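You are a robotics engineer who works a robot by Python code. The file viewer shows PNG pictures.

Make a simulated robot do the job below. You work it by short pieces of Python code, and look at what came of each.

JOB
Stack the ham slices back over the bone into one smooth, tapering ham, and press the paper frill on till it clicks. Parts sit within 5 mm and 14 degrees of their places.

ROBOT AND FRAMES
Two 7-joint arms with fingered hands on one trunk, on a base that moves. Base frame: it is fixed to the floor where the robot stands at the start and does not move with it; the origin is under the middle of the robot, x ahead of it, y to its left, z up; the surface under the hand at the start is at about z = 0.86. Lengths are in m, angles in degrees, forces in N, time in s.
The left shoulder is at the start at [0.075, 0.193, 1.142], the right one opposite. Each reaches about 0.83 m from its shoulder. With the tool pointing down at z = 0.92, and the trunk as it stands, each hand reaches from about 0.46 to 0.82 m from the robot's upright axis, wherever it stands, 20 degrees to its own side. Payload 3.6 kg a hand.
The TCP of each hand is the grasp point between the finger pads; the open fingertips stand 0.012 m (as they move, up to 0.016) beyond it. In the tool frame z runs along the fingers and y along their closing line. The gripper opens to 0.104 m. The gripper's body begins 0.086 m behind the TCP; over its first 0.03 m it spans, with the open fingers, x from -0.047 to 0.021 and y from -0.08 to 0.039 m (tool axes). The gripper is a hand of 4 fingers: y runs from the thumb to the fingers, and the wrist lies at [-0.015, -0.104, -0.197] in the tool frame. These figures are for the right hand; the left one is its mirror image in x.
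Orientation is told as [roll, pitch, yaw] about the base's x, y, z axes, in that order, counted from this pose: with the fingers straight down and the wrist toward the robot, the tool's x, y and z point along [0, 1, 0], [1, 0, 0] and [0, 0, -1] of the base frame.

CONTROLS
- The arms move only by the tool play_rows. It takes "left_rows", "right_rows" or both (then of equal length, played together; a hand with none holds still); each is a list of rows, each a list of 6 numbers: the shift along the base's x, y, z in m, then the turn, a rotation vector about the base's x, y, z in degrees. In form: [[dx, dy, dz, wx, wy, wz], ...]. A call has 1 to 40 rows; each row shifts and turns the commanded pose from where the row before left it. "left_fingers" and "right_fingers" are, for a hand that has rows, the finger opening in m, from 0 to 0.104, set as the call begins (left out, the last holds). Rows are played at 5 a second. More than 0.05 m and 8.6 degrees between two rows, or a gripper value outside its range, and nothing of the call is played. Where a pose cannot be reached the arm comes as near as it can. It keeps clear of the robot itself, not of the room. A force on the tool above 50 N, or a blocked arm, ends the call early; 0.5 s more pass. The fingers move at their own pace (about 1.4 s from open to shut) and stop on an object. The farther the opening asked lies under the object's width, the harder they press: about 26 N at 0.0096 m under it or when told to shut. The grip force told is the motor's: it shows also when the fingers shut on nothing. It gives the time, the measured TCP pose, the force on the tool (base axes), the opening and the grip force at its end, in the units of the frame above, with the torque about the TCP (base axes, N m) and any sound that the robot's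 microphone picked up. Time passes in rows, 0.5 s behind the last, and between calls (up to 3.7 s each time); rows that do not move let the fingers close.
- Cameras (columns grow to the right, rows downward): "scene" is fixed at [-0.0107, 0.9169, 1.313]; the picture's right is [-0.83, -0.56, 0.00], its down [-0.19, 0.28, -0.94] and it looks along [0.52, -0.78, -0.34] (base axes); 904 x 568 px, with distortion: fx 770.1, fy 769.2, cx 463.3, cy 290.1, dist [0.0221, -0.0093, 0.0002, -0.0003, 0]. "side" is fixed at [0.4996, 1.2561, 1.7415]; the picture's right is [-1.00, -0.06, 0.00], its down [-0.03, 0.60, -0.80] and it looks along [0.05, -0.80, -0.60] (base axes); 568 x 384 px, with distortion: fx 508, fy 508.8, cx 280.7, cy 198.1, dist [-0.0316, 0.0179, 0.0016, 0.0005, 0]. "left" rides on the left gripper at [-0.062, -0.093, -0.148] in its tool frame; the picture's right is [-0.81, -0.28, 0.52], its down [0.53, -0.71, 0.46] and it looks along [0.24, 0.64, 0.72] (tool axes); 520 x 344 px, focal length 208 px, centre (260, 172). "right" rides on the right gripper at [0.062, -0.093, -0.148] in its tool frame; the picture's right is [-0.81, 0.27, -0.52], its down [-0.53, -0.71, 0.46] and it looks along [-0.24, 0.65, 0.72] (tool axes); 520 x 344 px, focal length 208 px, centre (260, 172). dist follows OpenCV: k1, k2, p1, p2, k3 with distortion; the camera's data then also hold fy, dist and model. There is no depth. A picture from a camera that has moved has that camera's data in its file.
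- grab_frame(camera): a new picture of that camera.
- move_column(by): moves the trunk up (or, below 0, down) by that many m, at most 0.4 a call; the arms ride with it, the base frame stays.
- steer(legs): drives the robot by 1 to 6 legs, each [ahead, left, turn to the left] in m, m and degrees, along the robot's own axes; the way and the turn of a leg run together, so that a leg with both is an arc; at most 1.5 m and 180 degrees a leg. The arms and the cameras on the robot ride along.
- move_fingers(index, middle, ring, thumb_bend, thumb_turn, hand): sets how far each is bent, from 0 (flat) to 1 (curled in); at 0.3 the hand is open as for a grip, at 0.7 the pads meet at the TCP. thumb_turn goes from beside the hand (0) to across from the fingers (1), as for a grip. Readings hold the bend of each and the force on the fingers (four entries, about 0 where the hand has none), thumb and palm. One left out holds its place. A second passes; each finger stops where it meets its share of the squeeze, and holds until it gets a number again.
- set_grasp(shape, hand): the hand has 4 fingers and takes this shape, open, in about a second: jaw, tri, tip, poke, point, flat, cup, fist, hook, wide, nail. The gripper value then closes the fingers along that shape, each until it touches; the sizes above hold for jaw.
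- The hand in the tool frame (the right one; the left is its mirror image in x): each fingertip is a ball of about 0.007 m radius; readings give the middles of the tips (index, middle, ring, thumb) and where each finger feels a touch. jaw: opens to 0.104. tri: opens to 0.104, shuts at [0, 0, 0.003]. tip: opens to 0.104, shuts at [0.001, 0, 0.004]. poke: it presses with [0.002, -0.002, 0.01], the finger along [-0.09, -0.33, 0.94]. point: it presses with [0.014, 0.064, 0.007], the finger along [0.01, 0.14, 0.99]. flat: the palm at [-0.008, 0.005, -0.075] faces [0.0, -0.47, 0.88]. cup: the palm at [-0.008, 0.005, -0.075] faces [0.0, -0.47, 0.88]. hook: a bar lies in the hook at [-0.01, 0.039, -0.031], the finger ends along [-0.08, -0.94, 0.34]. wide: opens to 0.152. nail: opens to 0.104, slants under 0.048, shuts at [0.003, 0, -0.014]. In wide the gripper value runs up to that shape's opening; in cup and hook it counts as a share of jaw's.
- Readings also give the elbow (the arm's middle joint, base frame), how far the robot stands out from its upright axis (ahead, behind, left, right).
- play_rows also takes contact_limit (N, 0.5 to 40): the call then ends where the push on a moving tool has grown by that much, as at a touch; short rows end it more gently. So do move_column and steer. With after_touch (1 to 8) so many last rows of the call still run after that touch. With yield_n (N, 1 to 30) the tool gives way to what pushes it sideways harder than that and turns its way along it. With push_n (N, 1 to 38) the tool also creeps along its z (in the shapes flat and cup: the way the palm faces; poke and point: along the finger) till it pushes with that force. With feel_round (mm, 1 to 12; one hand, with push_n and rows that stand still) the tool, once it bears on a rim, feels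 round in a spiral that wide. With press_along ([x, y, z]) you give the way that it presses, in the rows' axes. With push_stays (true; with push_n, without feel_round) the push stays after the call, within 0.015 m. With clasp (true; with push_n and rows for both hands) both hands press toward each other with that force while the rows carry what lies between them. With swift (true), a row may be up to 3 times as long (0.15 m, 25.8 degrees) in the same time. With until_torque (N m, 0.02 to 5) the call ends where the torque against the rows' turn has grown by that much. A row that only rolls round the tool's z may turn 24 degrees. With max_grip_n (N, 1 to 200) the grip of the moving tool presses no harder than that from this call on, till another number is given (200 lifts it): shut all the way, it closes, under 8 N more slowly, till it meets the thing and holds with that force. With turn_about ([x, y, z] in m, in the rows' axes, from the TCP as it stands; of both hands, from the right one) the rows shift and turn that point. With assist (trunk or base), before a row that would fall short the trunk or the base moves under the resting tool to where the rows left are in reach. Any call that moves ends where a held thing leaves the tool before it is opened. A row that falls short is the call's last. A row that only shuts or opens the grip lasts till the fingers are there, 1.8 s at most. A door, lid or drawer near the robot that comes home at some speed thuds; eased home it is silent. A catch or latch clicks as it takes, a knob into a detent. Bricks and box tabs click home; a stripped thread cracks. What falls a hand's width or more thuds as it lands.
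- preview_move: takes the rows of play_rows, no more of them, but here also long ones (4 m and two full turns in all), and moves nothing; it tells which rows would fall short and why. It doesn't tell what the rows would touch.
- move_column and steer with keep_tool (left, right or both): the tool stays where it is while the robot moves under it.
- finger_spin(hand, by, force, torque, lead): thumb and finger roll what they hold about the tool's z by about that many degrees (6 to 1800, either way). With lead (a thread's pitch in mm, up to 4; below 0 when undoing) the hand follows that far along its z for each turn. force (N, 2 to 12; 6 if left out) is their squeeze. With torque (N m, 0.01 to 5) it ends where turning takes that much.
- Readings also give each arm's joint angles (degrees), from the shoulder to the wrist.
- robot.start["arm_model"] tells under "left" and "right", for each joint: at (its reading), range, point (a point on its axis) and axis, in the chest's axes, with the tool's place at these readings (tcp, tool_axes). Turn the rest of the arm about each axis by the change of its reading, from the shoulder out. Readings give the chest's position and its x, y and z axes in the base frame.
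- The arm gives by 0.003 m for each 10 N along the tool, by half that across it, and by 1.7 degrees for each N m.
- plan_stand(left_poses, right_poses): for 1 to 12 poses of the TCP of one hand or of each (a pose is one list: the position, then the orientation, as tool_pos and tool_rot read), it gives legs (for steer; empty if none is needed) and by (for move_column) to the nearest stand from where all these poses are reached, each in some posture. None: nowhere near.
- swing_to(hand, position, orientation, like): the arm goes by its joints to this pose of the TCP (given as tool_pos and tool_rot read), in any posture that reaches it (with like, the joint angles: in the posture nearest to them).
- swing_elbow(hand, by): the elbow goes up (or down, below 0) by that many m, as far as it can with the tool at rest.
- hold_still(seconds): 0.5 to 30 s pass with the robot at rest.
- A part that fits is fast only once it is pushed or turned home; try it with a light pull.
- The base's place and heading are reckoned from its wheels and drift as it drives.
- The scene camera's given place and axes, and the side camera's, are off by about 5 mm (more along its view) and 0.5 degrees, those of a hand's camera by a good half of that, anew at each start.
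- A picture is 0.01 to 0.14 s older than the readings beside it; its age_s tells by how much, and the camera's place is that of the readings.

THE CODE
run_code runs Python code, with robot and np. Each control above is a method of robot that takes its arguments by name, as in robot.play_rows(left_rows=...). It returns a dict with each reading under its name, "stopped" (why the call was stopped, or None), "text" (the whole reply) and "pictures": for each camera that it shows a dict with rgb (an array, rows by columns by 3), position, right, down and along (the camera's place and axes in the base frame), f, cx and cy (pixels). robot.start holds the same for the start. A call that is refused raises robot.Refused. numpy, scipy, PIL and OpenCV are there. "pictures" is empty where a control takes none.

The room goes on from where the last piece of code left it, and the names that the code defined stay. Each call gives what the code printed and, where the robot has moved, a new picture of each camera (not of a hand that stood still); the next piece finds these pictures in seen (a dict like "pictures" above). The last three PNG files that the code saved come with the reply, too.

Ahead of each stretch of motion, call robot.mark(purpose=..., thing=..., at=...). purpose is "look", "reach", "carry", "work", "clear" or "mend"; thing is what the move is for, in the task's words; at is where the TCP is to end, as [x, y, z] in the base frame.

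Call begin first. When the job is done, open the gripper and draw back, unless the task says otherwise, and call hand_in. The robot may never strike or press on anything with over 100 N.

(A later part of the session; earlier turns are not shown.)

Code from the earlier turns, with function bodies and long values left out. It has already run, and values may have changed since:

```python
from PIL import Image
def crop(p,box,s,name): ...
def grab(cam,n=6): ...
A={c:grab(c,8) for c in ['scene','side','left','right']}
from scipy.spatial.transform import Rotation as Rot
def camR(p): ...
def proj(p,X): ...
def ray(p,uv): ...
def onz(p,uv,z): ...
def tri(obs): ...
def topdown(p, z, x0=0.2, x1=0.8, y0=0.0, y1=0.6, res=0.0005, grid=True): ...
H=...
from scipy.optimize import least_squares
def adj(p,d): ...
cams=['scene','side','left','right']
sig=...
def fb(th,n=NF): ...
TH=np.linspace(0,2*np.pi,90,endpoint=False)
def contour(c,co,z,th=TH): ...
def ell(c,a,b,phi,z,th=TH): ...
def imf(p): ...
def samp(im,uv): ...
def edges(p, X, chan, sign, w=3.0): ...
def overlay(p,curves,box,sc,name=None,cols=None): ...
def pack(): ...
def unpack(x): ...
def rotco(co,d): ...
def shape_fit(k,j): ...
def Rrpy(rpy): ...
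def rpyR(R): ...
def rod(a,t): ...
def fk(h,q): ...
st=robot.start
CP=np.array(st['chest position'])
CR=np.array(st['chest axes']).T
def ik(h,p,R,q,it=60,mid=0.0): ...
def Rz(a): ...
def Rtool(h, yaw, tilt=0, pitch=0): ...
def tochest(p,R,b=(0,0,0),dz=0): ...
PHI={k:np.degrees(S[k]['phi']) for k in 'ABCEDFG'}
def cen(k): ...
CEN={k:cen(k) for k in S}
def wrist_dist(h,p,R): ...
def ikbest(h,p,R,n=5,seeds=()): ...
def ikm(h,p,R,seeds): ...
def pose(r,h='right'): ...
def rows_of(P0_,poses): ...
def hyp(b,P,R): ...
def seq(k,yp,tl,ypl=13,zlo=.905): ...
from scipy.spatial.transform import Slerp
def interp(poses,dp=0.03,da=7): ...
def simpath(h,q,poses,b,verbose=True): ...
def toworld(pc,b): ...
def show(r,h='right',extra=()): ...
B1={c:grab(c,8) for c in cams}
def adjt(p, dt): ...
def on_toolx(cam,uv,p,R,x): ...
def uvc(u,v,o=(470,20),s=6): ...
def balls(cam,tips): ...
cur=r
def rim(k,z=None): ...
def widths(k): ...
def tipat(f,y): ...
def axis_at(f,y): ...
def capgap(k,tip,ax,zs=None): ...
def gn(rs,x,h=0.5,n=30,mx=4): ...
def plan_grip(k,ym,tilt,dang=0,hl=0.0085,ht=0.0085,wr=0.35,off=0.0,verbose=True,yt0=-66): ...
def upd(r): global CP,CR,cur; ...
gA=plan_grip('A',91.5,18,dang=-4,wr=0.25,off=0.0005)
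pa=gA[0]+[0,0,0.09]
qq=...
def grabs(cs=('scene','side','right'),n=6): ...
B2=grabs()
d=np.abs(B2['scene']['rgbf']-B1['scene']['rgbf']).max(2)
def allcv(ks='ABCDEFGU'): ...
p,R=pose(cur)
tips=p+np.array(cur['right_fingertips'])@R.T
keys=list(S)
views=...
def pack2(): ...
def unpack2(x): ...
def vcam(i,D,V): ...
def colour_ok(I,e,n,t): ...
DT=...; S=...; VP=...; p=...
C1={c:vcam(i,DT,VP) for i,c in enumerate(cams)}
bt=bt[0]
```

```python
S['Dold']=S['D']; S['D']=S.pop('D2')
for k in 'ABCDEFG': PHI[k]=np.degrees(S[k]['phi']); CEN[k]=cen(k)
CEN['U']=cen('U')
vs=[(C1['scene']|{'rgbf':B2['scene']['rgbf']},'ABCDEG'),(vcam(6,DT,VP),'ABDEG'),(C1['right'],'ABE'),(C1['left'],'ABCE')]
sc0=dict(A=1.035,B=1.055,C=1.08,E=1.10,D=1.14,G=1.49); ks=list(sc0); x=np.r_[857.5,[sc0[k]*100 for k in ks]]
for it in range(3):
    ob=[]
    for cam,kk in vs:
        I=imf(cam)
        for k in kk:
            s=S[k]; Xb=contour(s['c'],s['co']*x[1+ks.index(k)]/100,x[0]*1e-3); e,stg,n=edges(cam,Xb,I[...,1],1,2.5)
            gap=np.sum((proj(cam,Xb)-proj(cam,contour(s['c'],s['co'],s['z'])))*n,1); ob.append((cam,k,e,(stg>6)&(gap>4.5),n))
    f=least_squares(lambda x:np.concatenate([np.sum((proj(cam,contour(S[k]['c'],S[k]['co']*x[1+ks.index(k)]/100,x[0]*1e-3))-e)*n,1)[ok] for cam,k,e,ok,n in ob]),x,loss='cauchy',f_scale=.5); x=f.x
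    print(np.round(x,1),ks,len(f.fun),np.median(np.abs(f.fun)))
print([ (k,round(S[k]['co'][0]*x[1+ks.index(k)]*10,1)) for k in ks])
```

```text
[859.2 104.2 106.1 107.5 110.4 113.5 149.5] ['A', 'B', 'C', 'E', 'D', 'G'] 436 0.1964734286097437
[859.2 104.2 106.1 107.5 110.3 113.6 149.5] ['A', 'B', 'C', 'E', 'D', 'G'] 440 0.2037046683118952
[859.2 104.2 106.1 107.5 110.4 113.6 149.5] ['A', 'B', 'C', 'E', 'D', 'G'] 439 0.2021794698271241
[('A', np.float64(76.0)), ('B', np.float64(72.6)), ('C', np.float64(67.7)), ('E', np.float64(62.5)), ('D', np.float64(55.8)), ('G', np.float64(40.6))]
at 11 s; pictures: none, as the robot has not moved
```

```python
ZT=0.859; THK=0.0121; ZU=S['U']['z']; BONE=bt[:2].copy()
gA=plan_grip('A',91.5,18,dang=-4,wr=0.25,off=0.0005,hl=0.0078,ht=0.0078)
def place_pose(k,g,zbot,phi=None,c=None):
    d=((PHI['U'] if phi is None else phi)-PHI[k]); Rd=Rz(d); h=np.array([*S[k]['c'],ZT])
    return np.array([*(BONE if c is None else c),zbot])+Rd@(g[0]-h),Rd@g[1]
def smooth_rows(start,way,vmax=0.035,wmax=7.5,ease=True,blend=0.03):
    # a flowing path through way-points, as rows
    pts=[start]+list(way); dense=[(np.array(start[0],float),start[1])]+[(p,R) for p,R,_ in interp(pts,0.002,0.5)]
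    P=np.array([d[0] for d in dense]); Q=Rot.from_matrix([d[1] for d in dense]).as_quat()
    for i in range(1,len(Q)):
        if Q[i]@Q[i-1]<0: Q[i]=-Q[i]
    if len(way)>1 and blend>0:
        n=min(int(blend/0.002),len(P)-1)
        def sm(X):
            Y=np.r_[2*X[0]-X[n:0:-1],X,2*X[-1]-X[-2:-n-2:-1]]; k=np.hanning(2*n+1); k/=k.sum()
            return np.stack([np.convolve(Y[:,j],k,'valid') for j in range(X.shape[1])],1)
        P=sm(P); Q=sm(Q)
    RR=Rot.from_quat(Q); da=np.degrees((RR[1:]*RR[:-1].inv()).magnitude()); dp=np.linalg.norm(np.diff(P,axis=0),axis=1)
    s=np.r_[0,np.cumsum(np.maximum(np.maximum(dp/vmax,da/wmax),1e-9))]
    n=max(1,int(np.ceil(s[-1]+(1.0 if ease and s[-1]>0.5 else 0)))); w=np.ones(n)
    if ease and n>2: w[0]=w[-1]=0.5
    t=np.cumsum(w)/w.sum()*s[-1]; sl=Slerp(s,RR)
    out=[(np.array([np.interp(u,s,P[:,j]) for j in range(3)]),sl(min(u,s[-1])).as_matrix()) for u in t]
    return rows_of(start,out),out
CMD=(pa.copy(),gA[1].copy())
CMD=(pa.copy(),Rrpy([18.0094,-1.8228,110.9253]))
hi=place_pose('A',gA,1.045); lo=place_pose('A',gA,ZU); print(hi[0],rpyR(hi[1]))
r=robot.preview_move(right_rows=rows_of(CMD,[gA,(gA[0]+[0,0,.1],gA[1]),((gA[0]+hi[0])/2*[1,1,0]+[0,0,1.06],Rz(-42)@gA[1]),hi,lo])); print(r['text'])
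rows,_=smooth_rows(CMD,[(gA[0]+[0,0,0.02],gA[1])],vmax=0.03); print(np.round(rows,4))
r=upd(robot.play_rows(right_rows=rows,max_grip_n=12)); show(r); print(gA[0]+[0,0,0.02])
```

```text
A res [-0.   -0.   -0.   -0.   -0.   -0.01 -0.03] x [-12.3  -5.7   2.1  17.3  -1.8 -58.5  84.6]
 p [0.5838 0.2409 0.8611] rpy [ 18.0081  -1.6908 111.0221]
  t y -58.5 tip [0.5797 0.1764 0.8668] h 7.8 normal down 25.5 az 86.0
  m y 91.5 tip [0.5636 0.3309 0.8691] h 10.1 normal down 28.9 az -89.0
  r y 84.6 tip [0.5848 0.3318 0.8668] h 7.8 normal down 17.2 az -105.4
   bone at 0.06 tool [ 35.9  19.3 -48.6]
   bone at 0.07 tool [ 39.   19.6 -58.1]
   bone at 0.08 tool [ 42.1  19.9 -67.6]
   bone at 0.09 tool [ 45.2  20.2 -77.1]
   bone at 0.128 tool [  56.9   21.3 -113.2]
[0.3523 0.3082 1.0471] [18.0081 -1.6908 25.7039]
every row is in reach
right fingertips at the last pose, as now bent (base frame): [[0.437, 0.352, 0.935], [0.454, 0.34, 0.925], [0.456, 0.315, 0.921], [0.28, 0.301, 0.916]]
[[-0.0002 -0.0001 -0.0116 -0.0205 -0.0081  0.0161]
 [-0.0005 -0.0002 -0.0232 -0.0409 -0.0161  0.0323]
 [-0.0005 -0.0002 -0.0232 -0.0409 -0.0161  0.0323]
 [-0.0002 -0.0001 -0.0116 -0.0205 -0.0081  0.0161]]
stopped : None
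time : 12.2
right_tool_pos : [0.5845, 0.242, 0.8807]
right_tool_rot : [18.1, -1.9, 110.9]
right_contact_force : [-0.4, 0.4, 0.5]
right_ft_torque : [-0.03, -0.04, 0.01]
right_gripper_width : 0.1508
right_grasp_force : 0.1
right_bend : [0.0, 0.0, 0.0, 0.28, 0.81]
right_finger forces : [0.0, 0.0, 0.1, 0.0, 0.1, 0.1]
right_fingertips : [[0.0112, 0.0963, -0.0238], [-0.0099, 0.1064, -0.0194], [-0.0334, 0.097, -0.0242], [0.0283, -0.0674, -0.0042]]
right_joint angles : [105.8, 48.1, -82.3, 73.5, 121.9, -67.3, -44.5]
right_elbow : [0.5726, -0.0943, 1.0919]
  * right joints allow a turn about the tool's z of : [190.0, -50.0]
[0.5838 0.2409 0.8811]
at 12 s; pictures: scene, right, side
```

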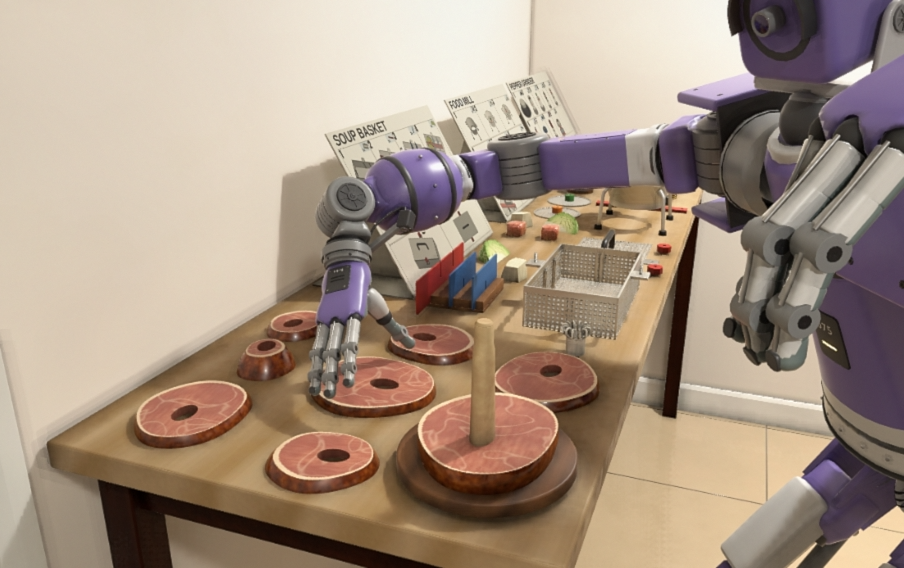

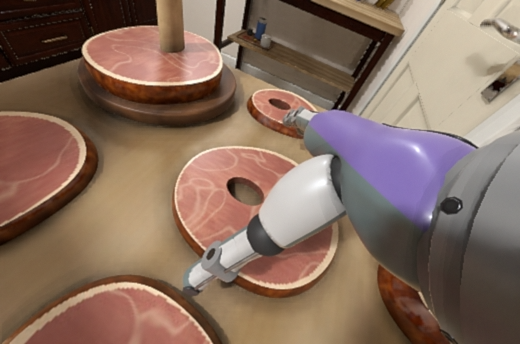

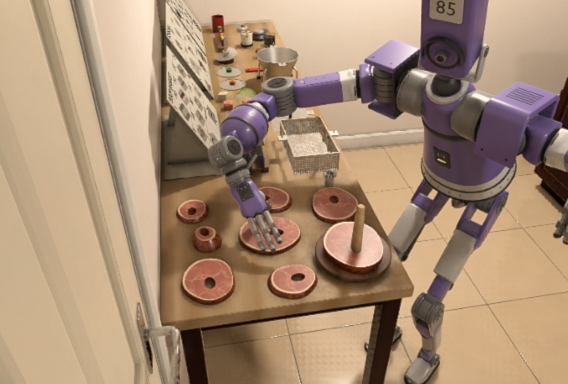

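```python
def go(way,vmax=0.035,wmax=7.5,blend=0.03,ease=True,**kw):
    rows,out=smooth_rows(pose(cur),way,vmax,wmax,ease,blend)
    return upd(robot.play_rows(right_rows=rows,**kw))
def wtips(r=None):
    r=r or cur; p,R=pose(r); return p+np.array(r['right_fingertips'])@R.T
r=go([gA],vmax=0.007,contact_limit=4); show(r); print(wtips())
if not r['stopped']:
    r=upd(robot.move_fingers(middle=0.2,ring=0.2,thumb_bend=0.45,hand='right')); show(r); print(wtips())
```

```text
stopped : None
time : 13.4
right_tool_pos : [0.5836, 0.2401, 0.8615]
right_tool_rot : [18.0, -1.4, 111.4]
right_contact_force : [-0.1, 0.5, 0.0]
right_ft_torque : [0.0, 0.02, 0.01]
right_gripper_width : 0.1508
right_grasp_force : 0.1
right_bend : [0.0, 0.0, 0.0, 0.28, 0.81]
right_finger forces : [0.0, 0.0, 0.0, 0.0, 0.1, 0.0]
right_fingertips : [[0.0112, 0.0963, -0.0238], [-0.0099, 0.1064, -0.0194], [-0.0334, 0.097, -0.0242], [0.0283, -0.0674, -0.0042]]
right_joint angles : [103.9, 47.5, -82.2, 72.3, 121.1, -66.6, -46.2]
right_elbow : [0.5714, -0.0935, 1.0844]
  * right joints allow a turn about the tool's z of : [190.0, -50.0]
[[0.5456 0.3279 0.8899]
 [0.5593 0.3444 0.8795]
 [0.5849 0.3444 0.8766]
 [0.5844 0.1677 0.8726]]
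stopped : None
time : 14.6
right_tool_pos : [0.583, 0.2408, 0.8634]
right_tool_rot : [17.8, -1.7, 111.3]
right_contact_force : [0.1, 2.1, 4.1]
right_ft_torque : [0.22, 0.05, 0.05]
right_gripper_width : 0.1449
right_grasp_force : 1.7
right_bend : [0.0, 0.13, 0.15, 0.32, 0.84]
right_finger forces : [0.0, 1.3, 1.9, 0.1, 0.3, 0.0]
right_fingertips : [[0.0112, 0.0963, -0.0238], [-0.0102, 0.0879, -0.0047], [-0.0305, 0.0799, -0.0092], [0.0271, -0.0615, -0.001]]
right_joint angles : [104.0, 47.5, -82.1, 72.4, 121.3, -66.5, -46.4]
right_elbow : [0.567, -0.0959, 1.082]
  * left_mean force : [-0.11, -0.1, 0.3]
  * right_mean force : [0.11, 0.69, 0.97]
  * right_touch : [None, [-0.0121, 0.0824, -0.0029], [-0.0293, 0.0776, -0.0065], None]
[[0.5452 0.3285 0.8923]
 [0.5615 0.3267 0.8674]
 [0.5837 0.3268 0.8652]
 [0.5817 0.174  0.8708]]
at 15 s; pictures: scene, right, side
```

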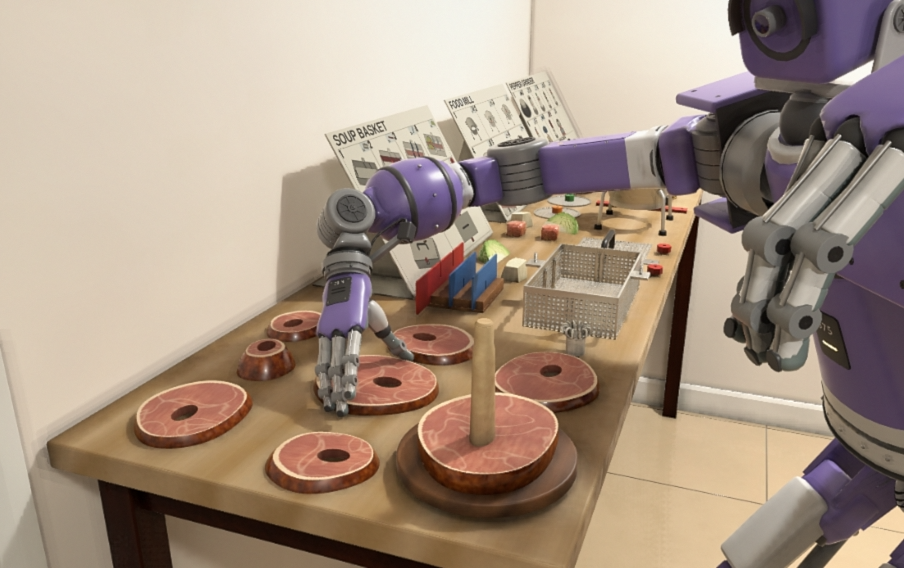

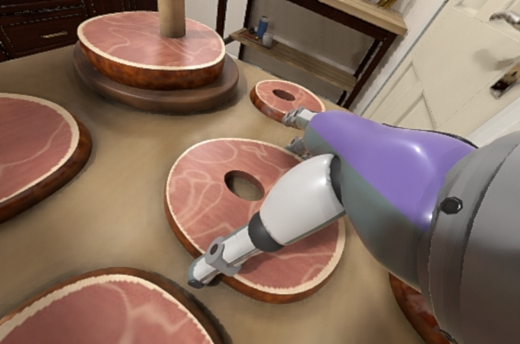

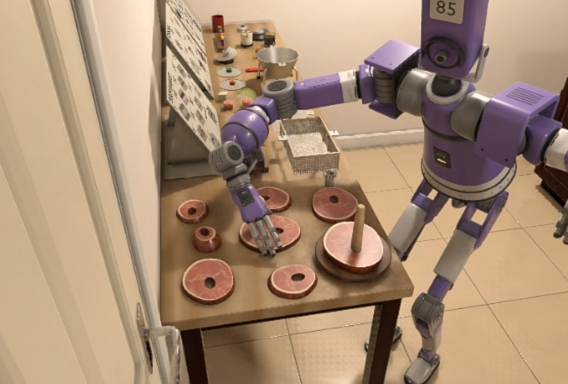

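```python
r=upd(robot.hold_still(seconds=0.5)); show(r); print(wtips())
G=grabs(n=4)
overlay(adjt(G['scene'],DT['scene']),allcv('AE')+balls(C1['scene'],wtips()),(290,290,490,430),7,'a.png')
overlay(adjt(G['right'],DT['right']),allcv('AE')+balls(G['right'],wtips()),(140,90,380,330),5,'b.png');
```

```text
stopped : None
time : 15.6
right_tool_pos : [0.5826, 0.2439, 0.8654]
right_tool_rot : [17.5, -2.3, 111.2]
right_contact_force : [-0.7, 2.3, 5.9]
right_ft_torque : [0.41, -0.02, -0.04]
right_gripper_width : 0.1481
right_grasp_force : 3.7
right_bend : [0.0, 0.16, 0.19, 0.26, 0.82]
right_finger forces : [0.0, 2.1, 4.9, 0.0, 1.2, 0.0]
right_fingertips : [[0.0112, 0.0963, -0.0238], [-0.0103, 0.0825, 0.0], [-0.0286, 0.0752, -0.0058], [0.0252, -0.0644, -0.0025]]
right_joint angles : [103.9, 47.7, -81.8, 72.6, 121.5, -66.2, -46.6]
right_elbow : [0.5693, -0.0979, 1.0822]
  * left_mean force : [-0.11, -0.11, -0.28]
  * right_mean force : [-0.17, 2.07, 5.23]
  * right_touch : [None, [-0.0115, 0.0786, 0.0024], [-0.0319, 0.076, -0.0019], [0.0218, -0.0585, -0.0012]]
[[0.5449 0.3314 0.8953]
 [0.5619 0.3244 0.8656]
 [0.5824 0.3246 0.8654]
 [0.5843 0.1751 0.8728]]
at 16 s; pictures: scene, side, a.png, b.png
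```

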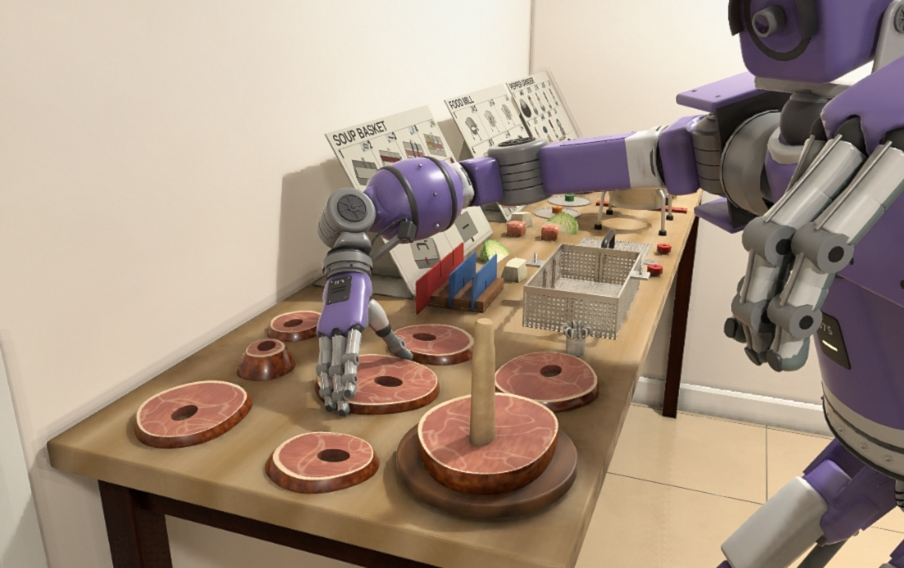

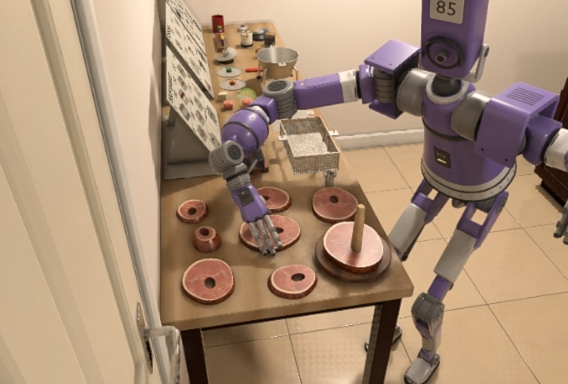

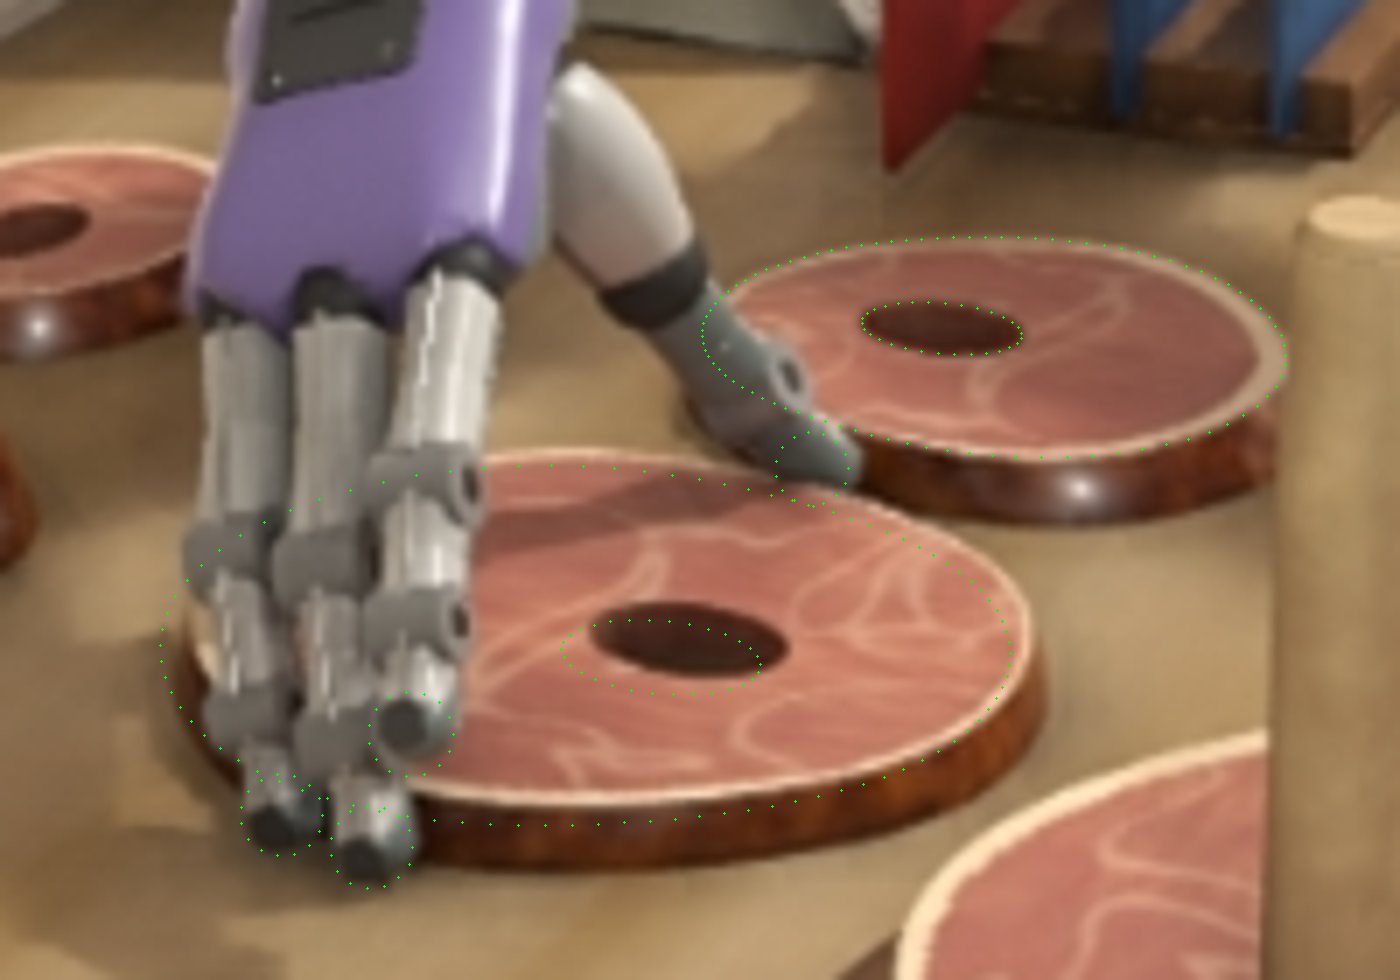

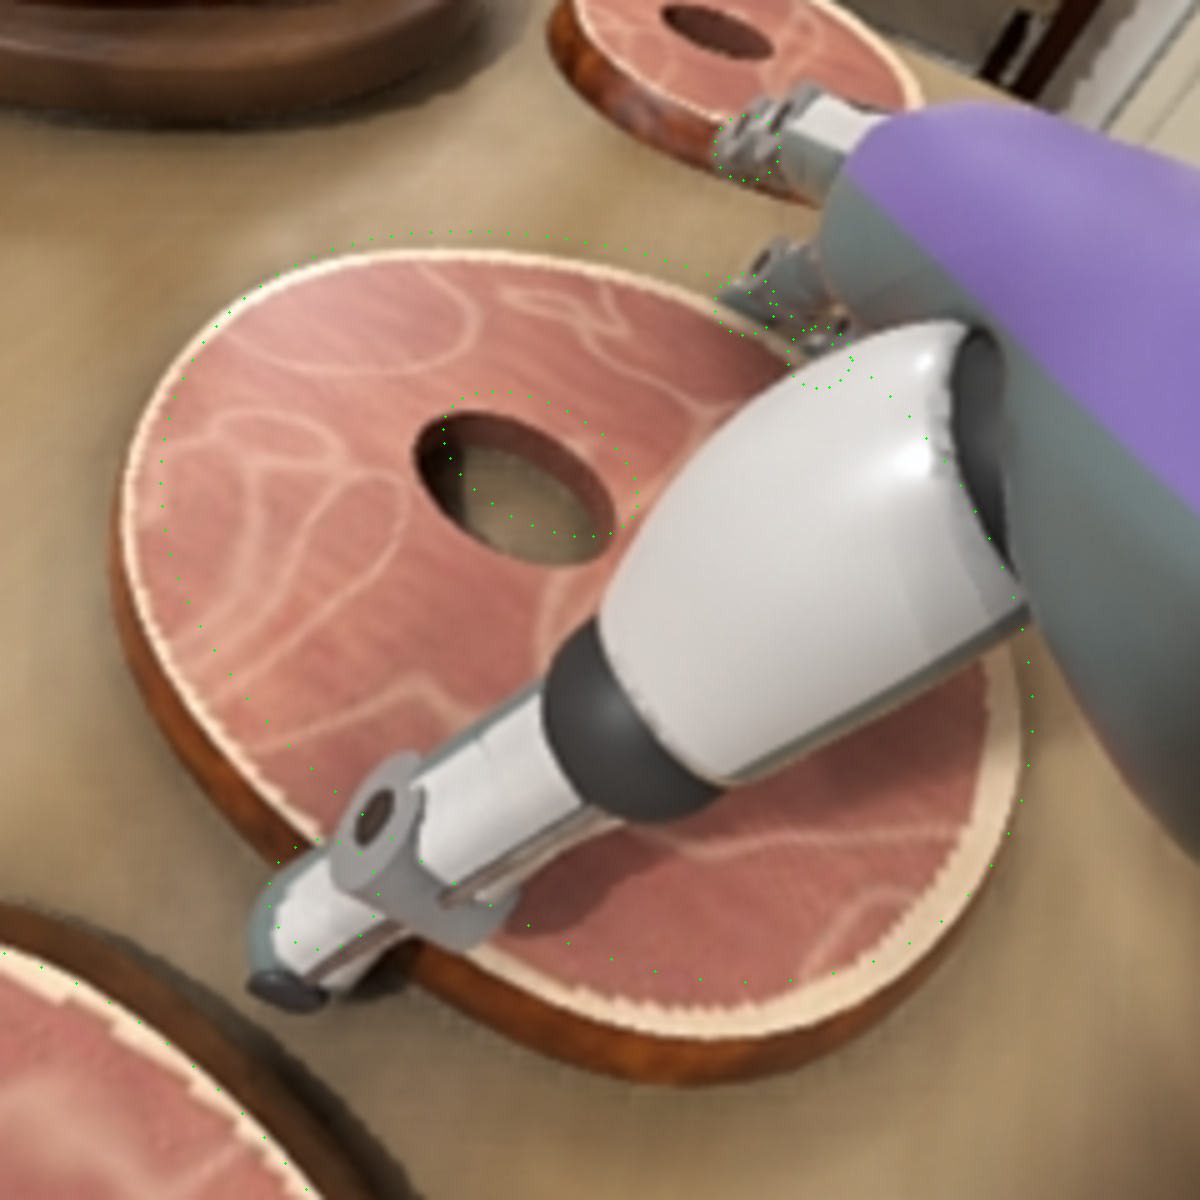

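```python
CMD=(np.array([0.5836,0.2401,0.8615]),Rrpy([18.0,-1.4,111.4]))
T=np.array(cur['right_fingertips']); pm,Rm=pose(cur)
def rs(x):
    R=Rrpy([17.5,x[1],111.2]); p=pm+[0,0,x[0]*1e-3]; W=p+T@R.T
    return np.array([min(W[1,2],W[2,2])-ZT-0.0062,W[3,2]-ZT-0.0082])*1e3
x,rr=gn(rs,[0,-3],h=.1); print(x,rr)
tgt=(pm+[0,-0.001,x[0]*1e-3],Rrpy([17.5,x[1],111.2]))
rows,_=smooth_rows(CMD,[tgt],vmax=0.003,wmax=1.5,ease=False); print(np.round(rows,4))
robot.mark(purpose='reach',thing='largest ham slice',at=[float(v) for v in tgt[0]])
r=upd(robot.play_rows(right_rows=rows)); show(r); print(wtips()); CMD=tgt
```

```text
[-3.0612 -4.5154] [-0. -0.]
[[-0.0003  0.0009  0.0003  1.028   0.2221 -0.0753]
 [-0.0003  0.0009  0.0003  1.028   0.2221 -0.0753]
 [-0.0003  0.0009  0.0003  1.028   0.2221 -0.0753]]
stopped : None
time : 16.6
right_tool_pos : [0.5825, 0.2425, 0.8628]
right_tool_rot : [17.5, -4.7, 111.3]
right_contact_force : [0.1, 0.7, 2.6]
right_ft_torque : [-0.02, 0.05, 0.06]
right_gripper_width : 0.1492
right_grasp_force : 2.6
right_bend : [0.0, 0.17, 0.2, 0.24, 0.8]
right_finger forces : [0.0, 1.2, 2.0, 0.1, 2.5, 0.0]
right_fingertips : [[0.0112, 0.0963, -0.0238], [-0.0112, 0.0808, 0.0017], [-0.0306, 0.0734, -0.0064], [0.0289, -0.0654, -0.0032]]
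right_joint angles : [102.3, 48.6, -80.4, 73.1, 122.9, -65.0, -48.6]
right_elbow : [0.5695, -0.0991, 1.0799]
  * right_touch : [None, [-0.0116, 0.0746, 0.001], [-0.0303, 0.07, -0.0021], [0.0258, -0.0585, -0.0048]]
  * right joints allow a turn about the tool's z of : [200.0, -50.0]
[[0.5451 0.3286 0.8967]
 [0.5626 0.3216 0.8644]
 [0.5848 0.3222 0.8657]
 [0.5817 0.1712 0.8691]]
at 17 s; pictures: scene, side
```

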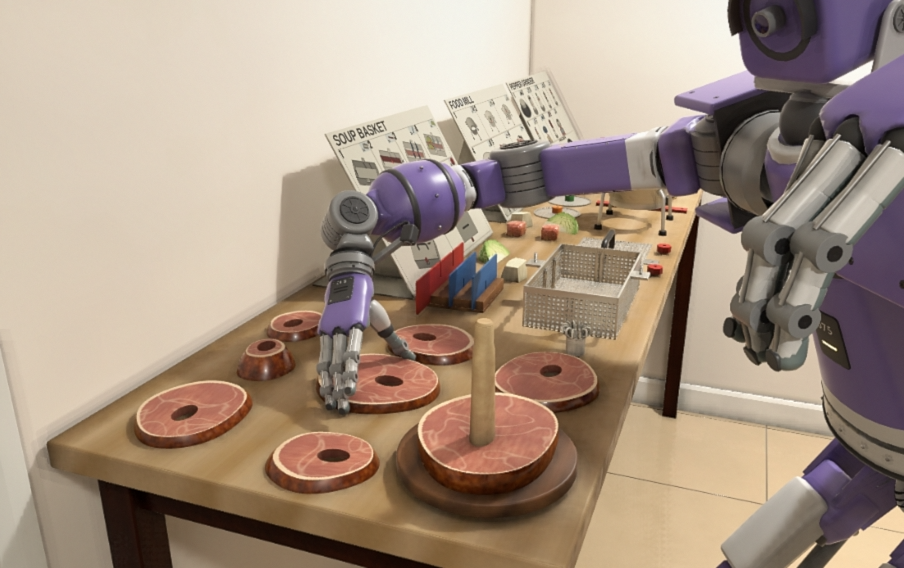

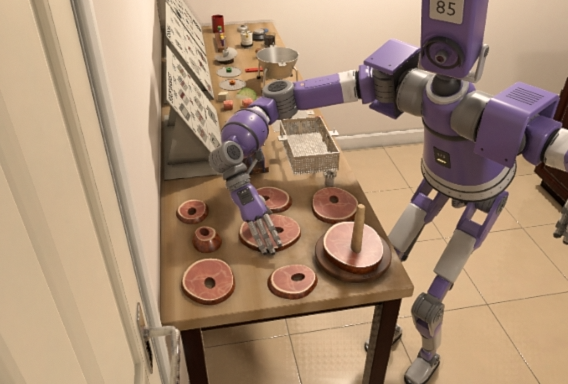

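```python
r=upd(robot.move_fingers(thumb_bend=0.6,hand='right')); show(r); print(wtips())
```

```text
stopped : None
time : 17.5
right_tool_pos : [0.5821, 0.2425, 0.8656]
right_tool_rot : [17.7, -4.5, 110.9]
right_contact_force : [-1.3, -1.8, 4.7]
right_ft_torque : [-0.08, 0.0, -0.08]
right_gripper_width : 0.1485
right_grasp_force : 4.2
right_bend : [0.0, 0.17, 0.19, 0.17, 0.87]
right_finger forces : [0.0, 2.6, 0.5, 0.0, 5.4, 0.0]
right_fingertips : [[0.0112, 0.0963, -0.0238], [-0.0108, 0.0812, 0.0007], [-0.0284, 0.0752, -0.0062], [0.025, -0.066, -0.0033]]
right_joint angles : [102.4, 48.7, -80.5, 73.4, 122.8, -65.0, -48.1]
right_elbow : [0.5695, -0.0991, 1.0799]
  * left_mean force : [-0.04, 0.05, 0.25]
  * right_mean force : [-0.65, -0.9, 3.43]
  * right_touch : [None, [-0.0118, 0.0751, 0.0006], [-0.0273, 0.0681, -0.0037], [0.0221, -0.0592, -0.0044]]
[[0.5454 0.3291 0.8992]
 [0.5625 0.322  0.868 ]
 [0.5823 0.3231 0.8688]
 [0.5846 0.1721 0.8711]]
at 18 s; pictures: scene, side
```

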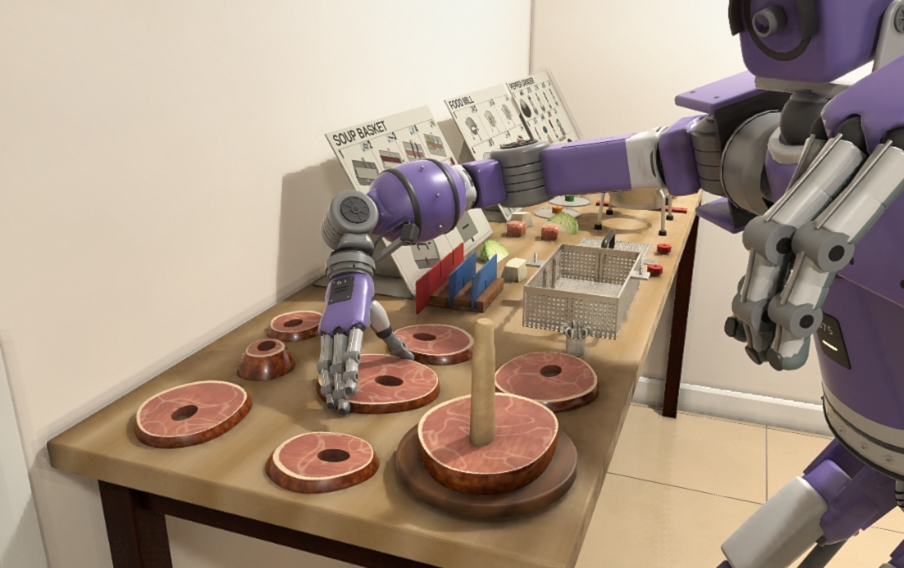

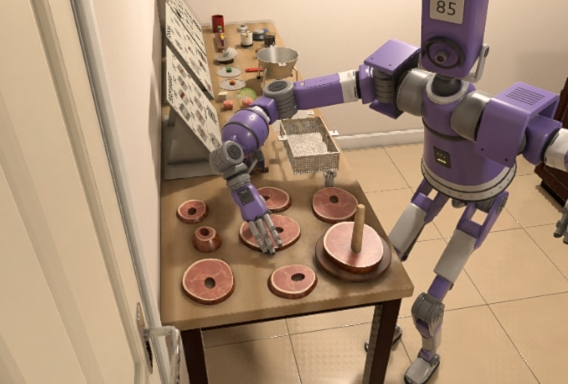

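```python
G2=grabs(n=4)
def model_pts(k):
    s=S[k]; Xo=contour([0,0],rotco(s['co'],-s['phi']),0); Xh=ell([0,0],s['a'],s['b'],0,0,TH[::3]); return Xo,Xh
def fit_slice(k,G,c0,R0_,flat=False,ws=(6,4,2.5,2),cs=('scene','side','right'),verbose=True):
    # pose of the top face: hole centre c and rotation R (x: long axis)
    Xo,Xh=model_pts(k); C={c:adjt(G[c],DT[c]) for c in cs}; x=np.zeros(6)
    def ps(x): return np.array(c0)+x[:3]*1e-3,Rot.from_rotvec(np.radians(x[3:])).as_matrix()@R0_
    for w in ws:
        c,R=ps(x); ob=[]
        for cn in cs:
            I=imf(G[cn]); ww=w*{'scene':1,'side':.6,'right':1.3,'left':1}[cn]; ww=max(ww,1.5)
            e,sg,n=edges(C[cn],c+Xo@R.T,I[...,1],-1,ww); 
            ins=np.stack([samp(I[...,j],e-(4 if cn!='right' else 9)*n) for j in range(3)],-1)
            ob.append((cn,Xo,e,(sg>10)&(ins[:,0]>1.15*ins[:,2])&(ins[:,0]>90),n))
            e,sg,n=edges(C[cn],c+Xh@R.T,I[...,0],1,ww); ob.append((cn,Xh,e,(sg>10)&colour_ok(I,e,n,1),n))
        def rs(x):
            c,R=ps(x); r=np.concatenate([np.sum((proj(C[cn],c+X@R.T)-e)*n,1)[ok] for cn,X,e,ok,n in ob])
            return np.r_[r,x[2:5]*20] if flat else r
        f=least_squares(rs,x,loss='cauchy',f_scale=max(.4,w/5)); x=f.x
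    c,R=ps(x); e=Rot.from_matrix(R).as_euler('xyz',degrees=True)
    if verbose: print(k,'hole',c,'roll/pitch/phi',np.round(e,1),'n',len(f.fun),'med',round(float(np.median(np.abs(f.fun))),2),'inl',round(float(np.mean(np.abs(f.fun)<1)),2))
    return c,R
def slcv(k,c,R): return [c+X@R.T for X in model_pts(k)]
c1,R1=fit_slice('A',G,[S['A']['c'][0],S['A']['c'][1]-.007,S['A']['z']],Rz(PHI['A']))
c2,R2=fit_slice('A',G2,c1,R1)
overlay(adjt(G2['scene'],DT['scene']),slcv('A',c2,R2)+balls(C1['scene'],wtips()),(290,290,490,430),7,'a.png')
overlay(adjt(G2['right'],DT['right']),slcv('A',c2,R2)+balls(G['right'],wtips()),(140,90,380,330),5,'b.png');
crop(G2['side'],(225,175,315,265),12,'c.png')
```

```text
A hole [0.5601 0.2429 0.8714] roll/pitch/phi [-0.3 -0.1  7.7] n 292 med 0.2 inl 0.93
A hole [0.5606 0.2426 0.8719] roll/pitch/phi [-0.1 -0.5  6.6] n 291 med 0.26 inl 0.91
at 18 s; pictures: a.png, b.png, c.png
```

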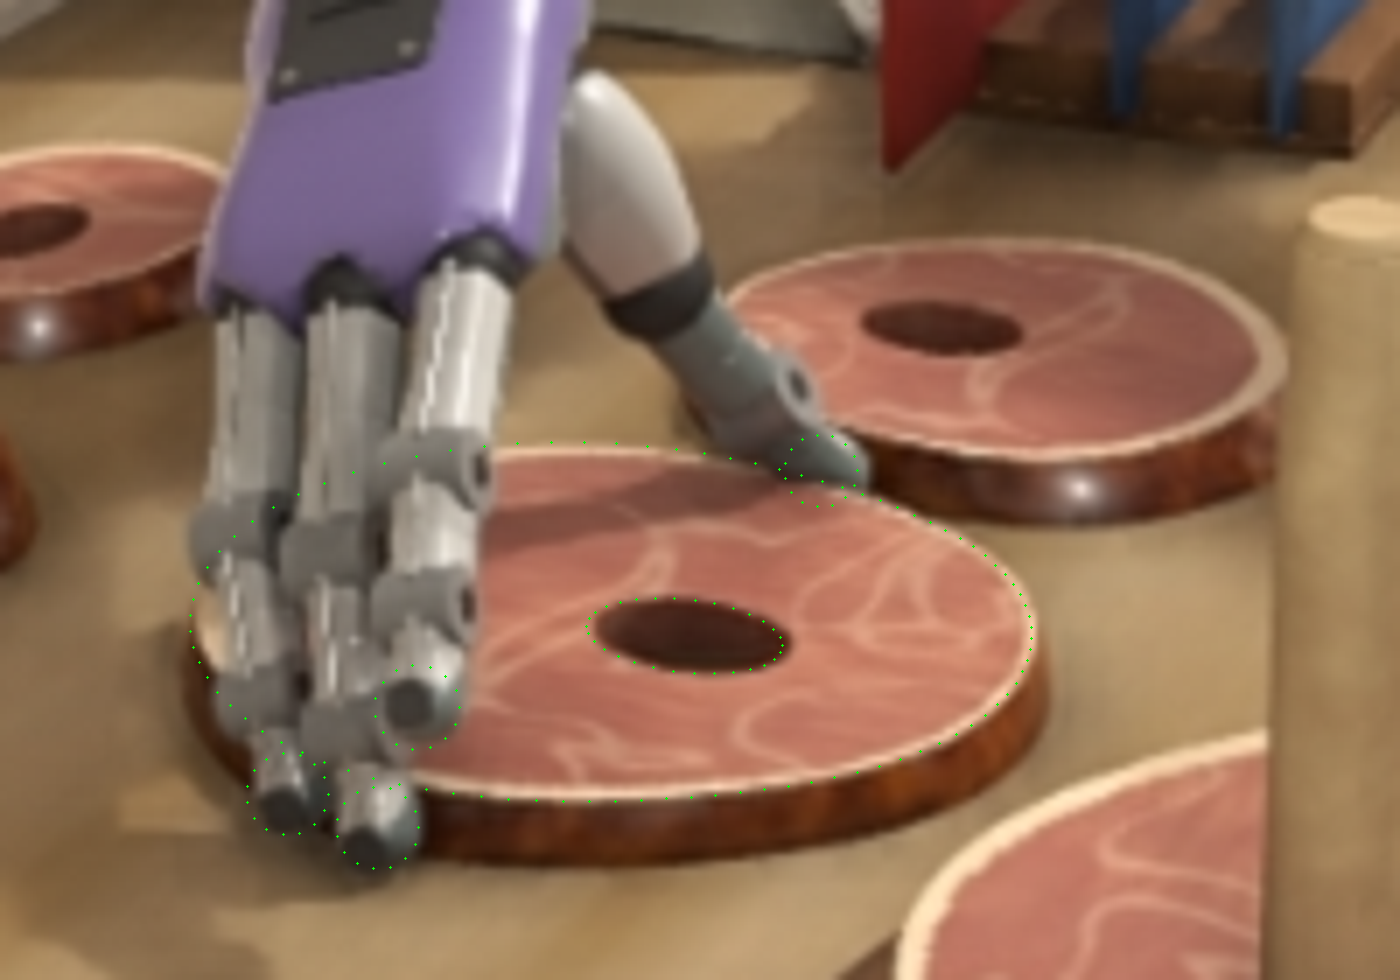

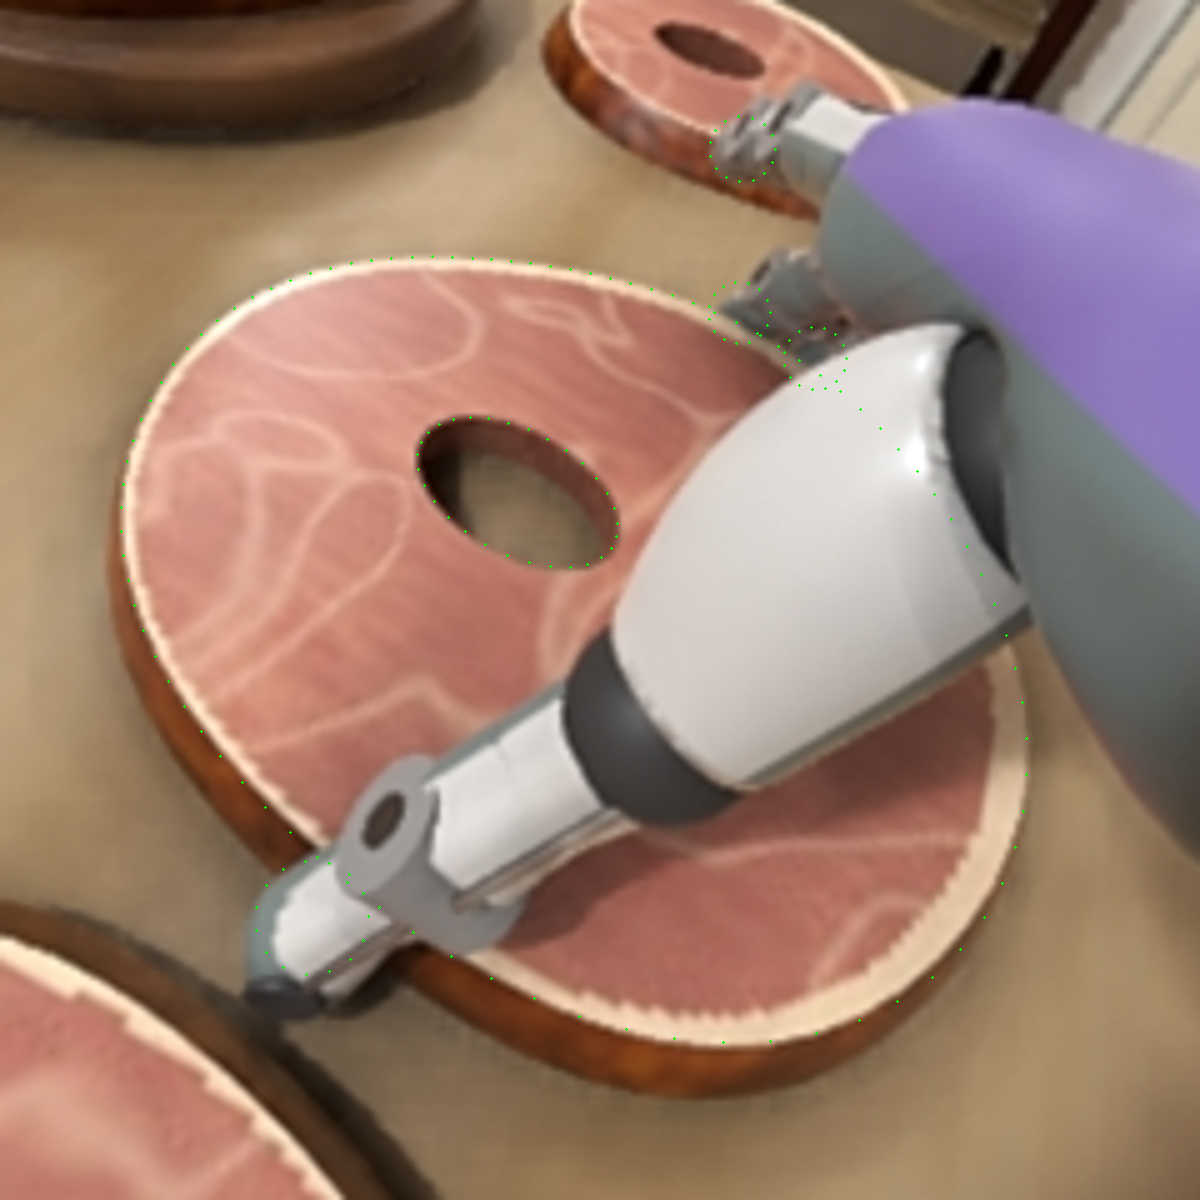

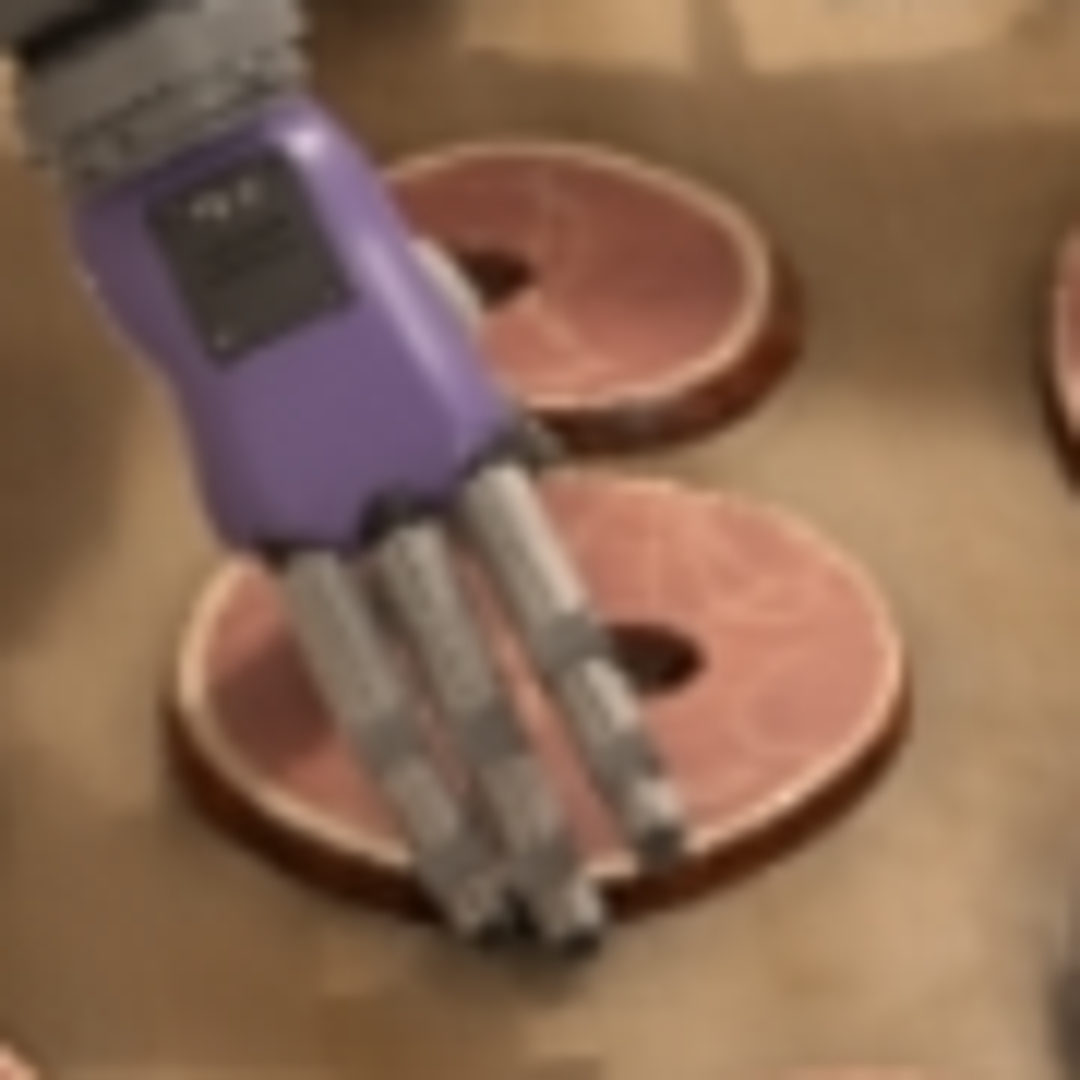

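```python
def goc(way,vmax=0.035,wmax=7.5,blend=0.03,ease=True,**kw):
    global CMD
    rows,out=smooth_rows(CMD,way,vmax,wmax,ease,blend)
    r=upd(robot.play_rows(right_rows=rows,**kw))
    CMD=pose(r) if r['stopped'] else (np.array(way[-1][0],float),way[-1][1])
    return r
robot.mark(purpose='carry',thing='largest ham slice',at=[float(v) for v in place_pose('A',gA,ZU)[0]])
r=goc([(CMD[0]+[0,0,0.017],CMD[1])],vmax=0.005); show(r); print(wtips())
G=grabs(n=3)
c2,R2=fit_slice('A',G,c2+[0,0,0.005],R2,ws=(10,6,4,2.5,2))
overlay(adjt(G['scene'],DT['scene']),slcv('A',c2,R2),(290,290,490,430),7,'a.png');
```

```text
stopped : stopped in row 5 (right hand): the held thing left the tool; the commanded pose is now the measured one
time : 19.0
right_tool_pos : [0.5832, 0.2439, 0.8776]
right_tool_rot : [17.5, -4.7, 111.1]
right_contact_force : [-1.0, 0.6, 1.2]
right_ft_torque : [0.08, 0.0, 0.0]
right_gripper_width : 0.1425
right_grasp_force : 0.7
right_bend : [0.0, 0.2, 0.2, 0.33, 0.82]
right_finger forces : [0.0, 1.3, 0.0, 0.1, 0.1, 0.0]
right_fingertips : [[0.0112, 0.0963, -0.0238], [-0.0109, 0.0751, 0.0034], [-0.029, 0.0745, -0.0052], [0.0314, -0.0588, -0.0014]]
right_joint angles : [105.7, 49.4, -82.9, 74.2, 124.7, -65.0, -47.6]
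right_elbow : [0.5711, -0.0997, 1.0877]
  * right_touch : [None, [-0.0126, 0.0722, 0.009], None, None]
  * right joints allow a turn about the tool's z of : [200.0, -50.0]
  * stopped in row 5 (right hand) : the held thing left the tool; the commanded pose is now the measured one
[[0.5461 0.3302 0.9115]
 [0.5648 0.3176 0.8773]
 [0.5836 0.324  0.88  ]
 [0.5771 0.1778 0.8835]]
A hole [0.563  0.2438 0.8715] roll/pitch/phi [-0.1 -0.2  7.3] n 299 med 0.12 inl 0.96
at 19 s; pictures: scene, right, side, a.png
```

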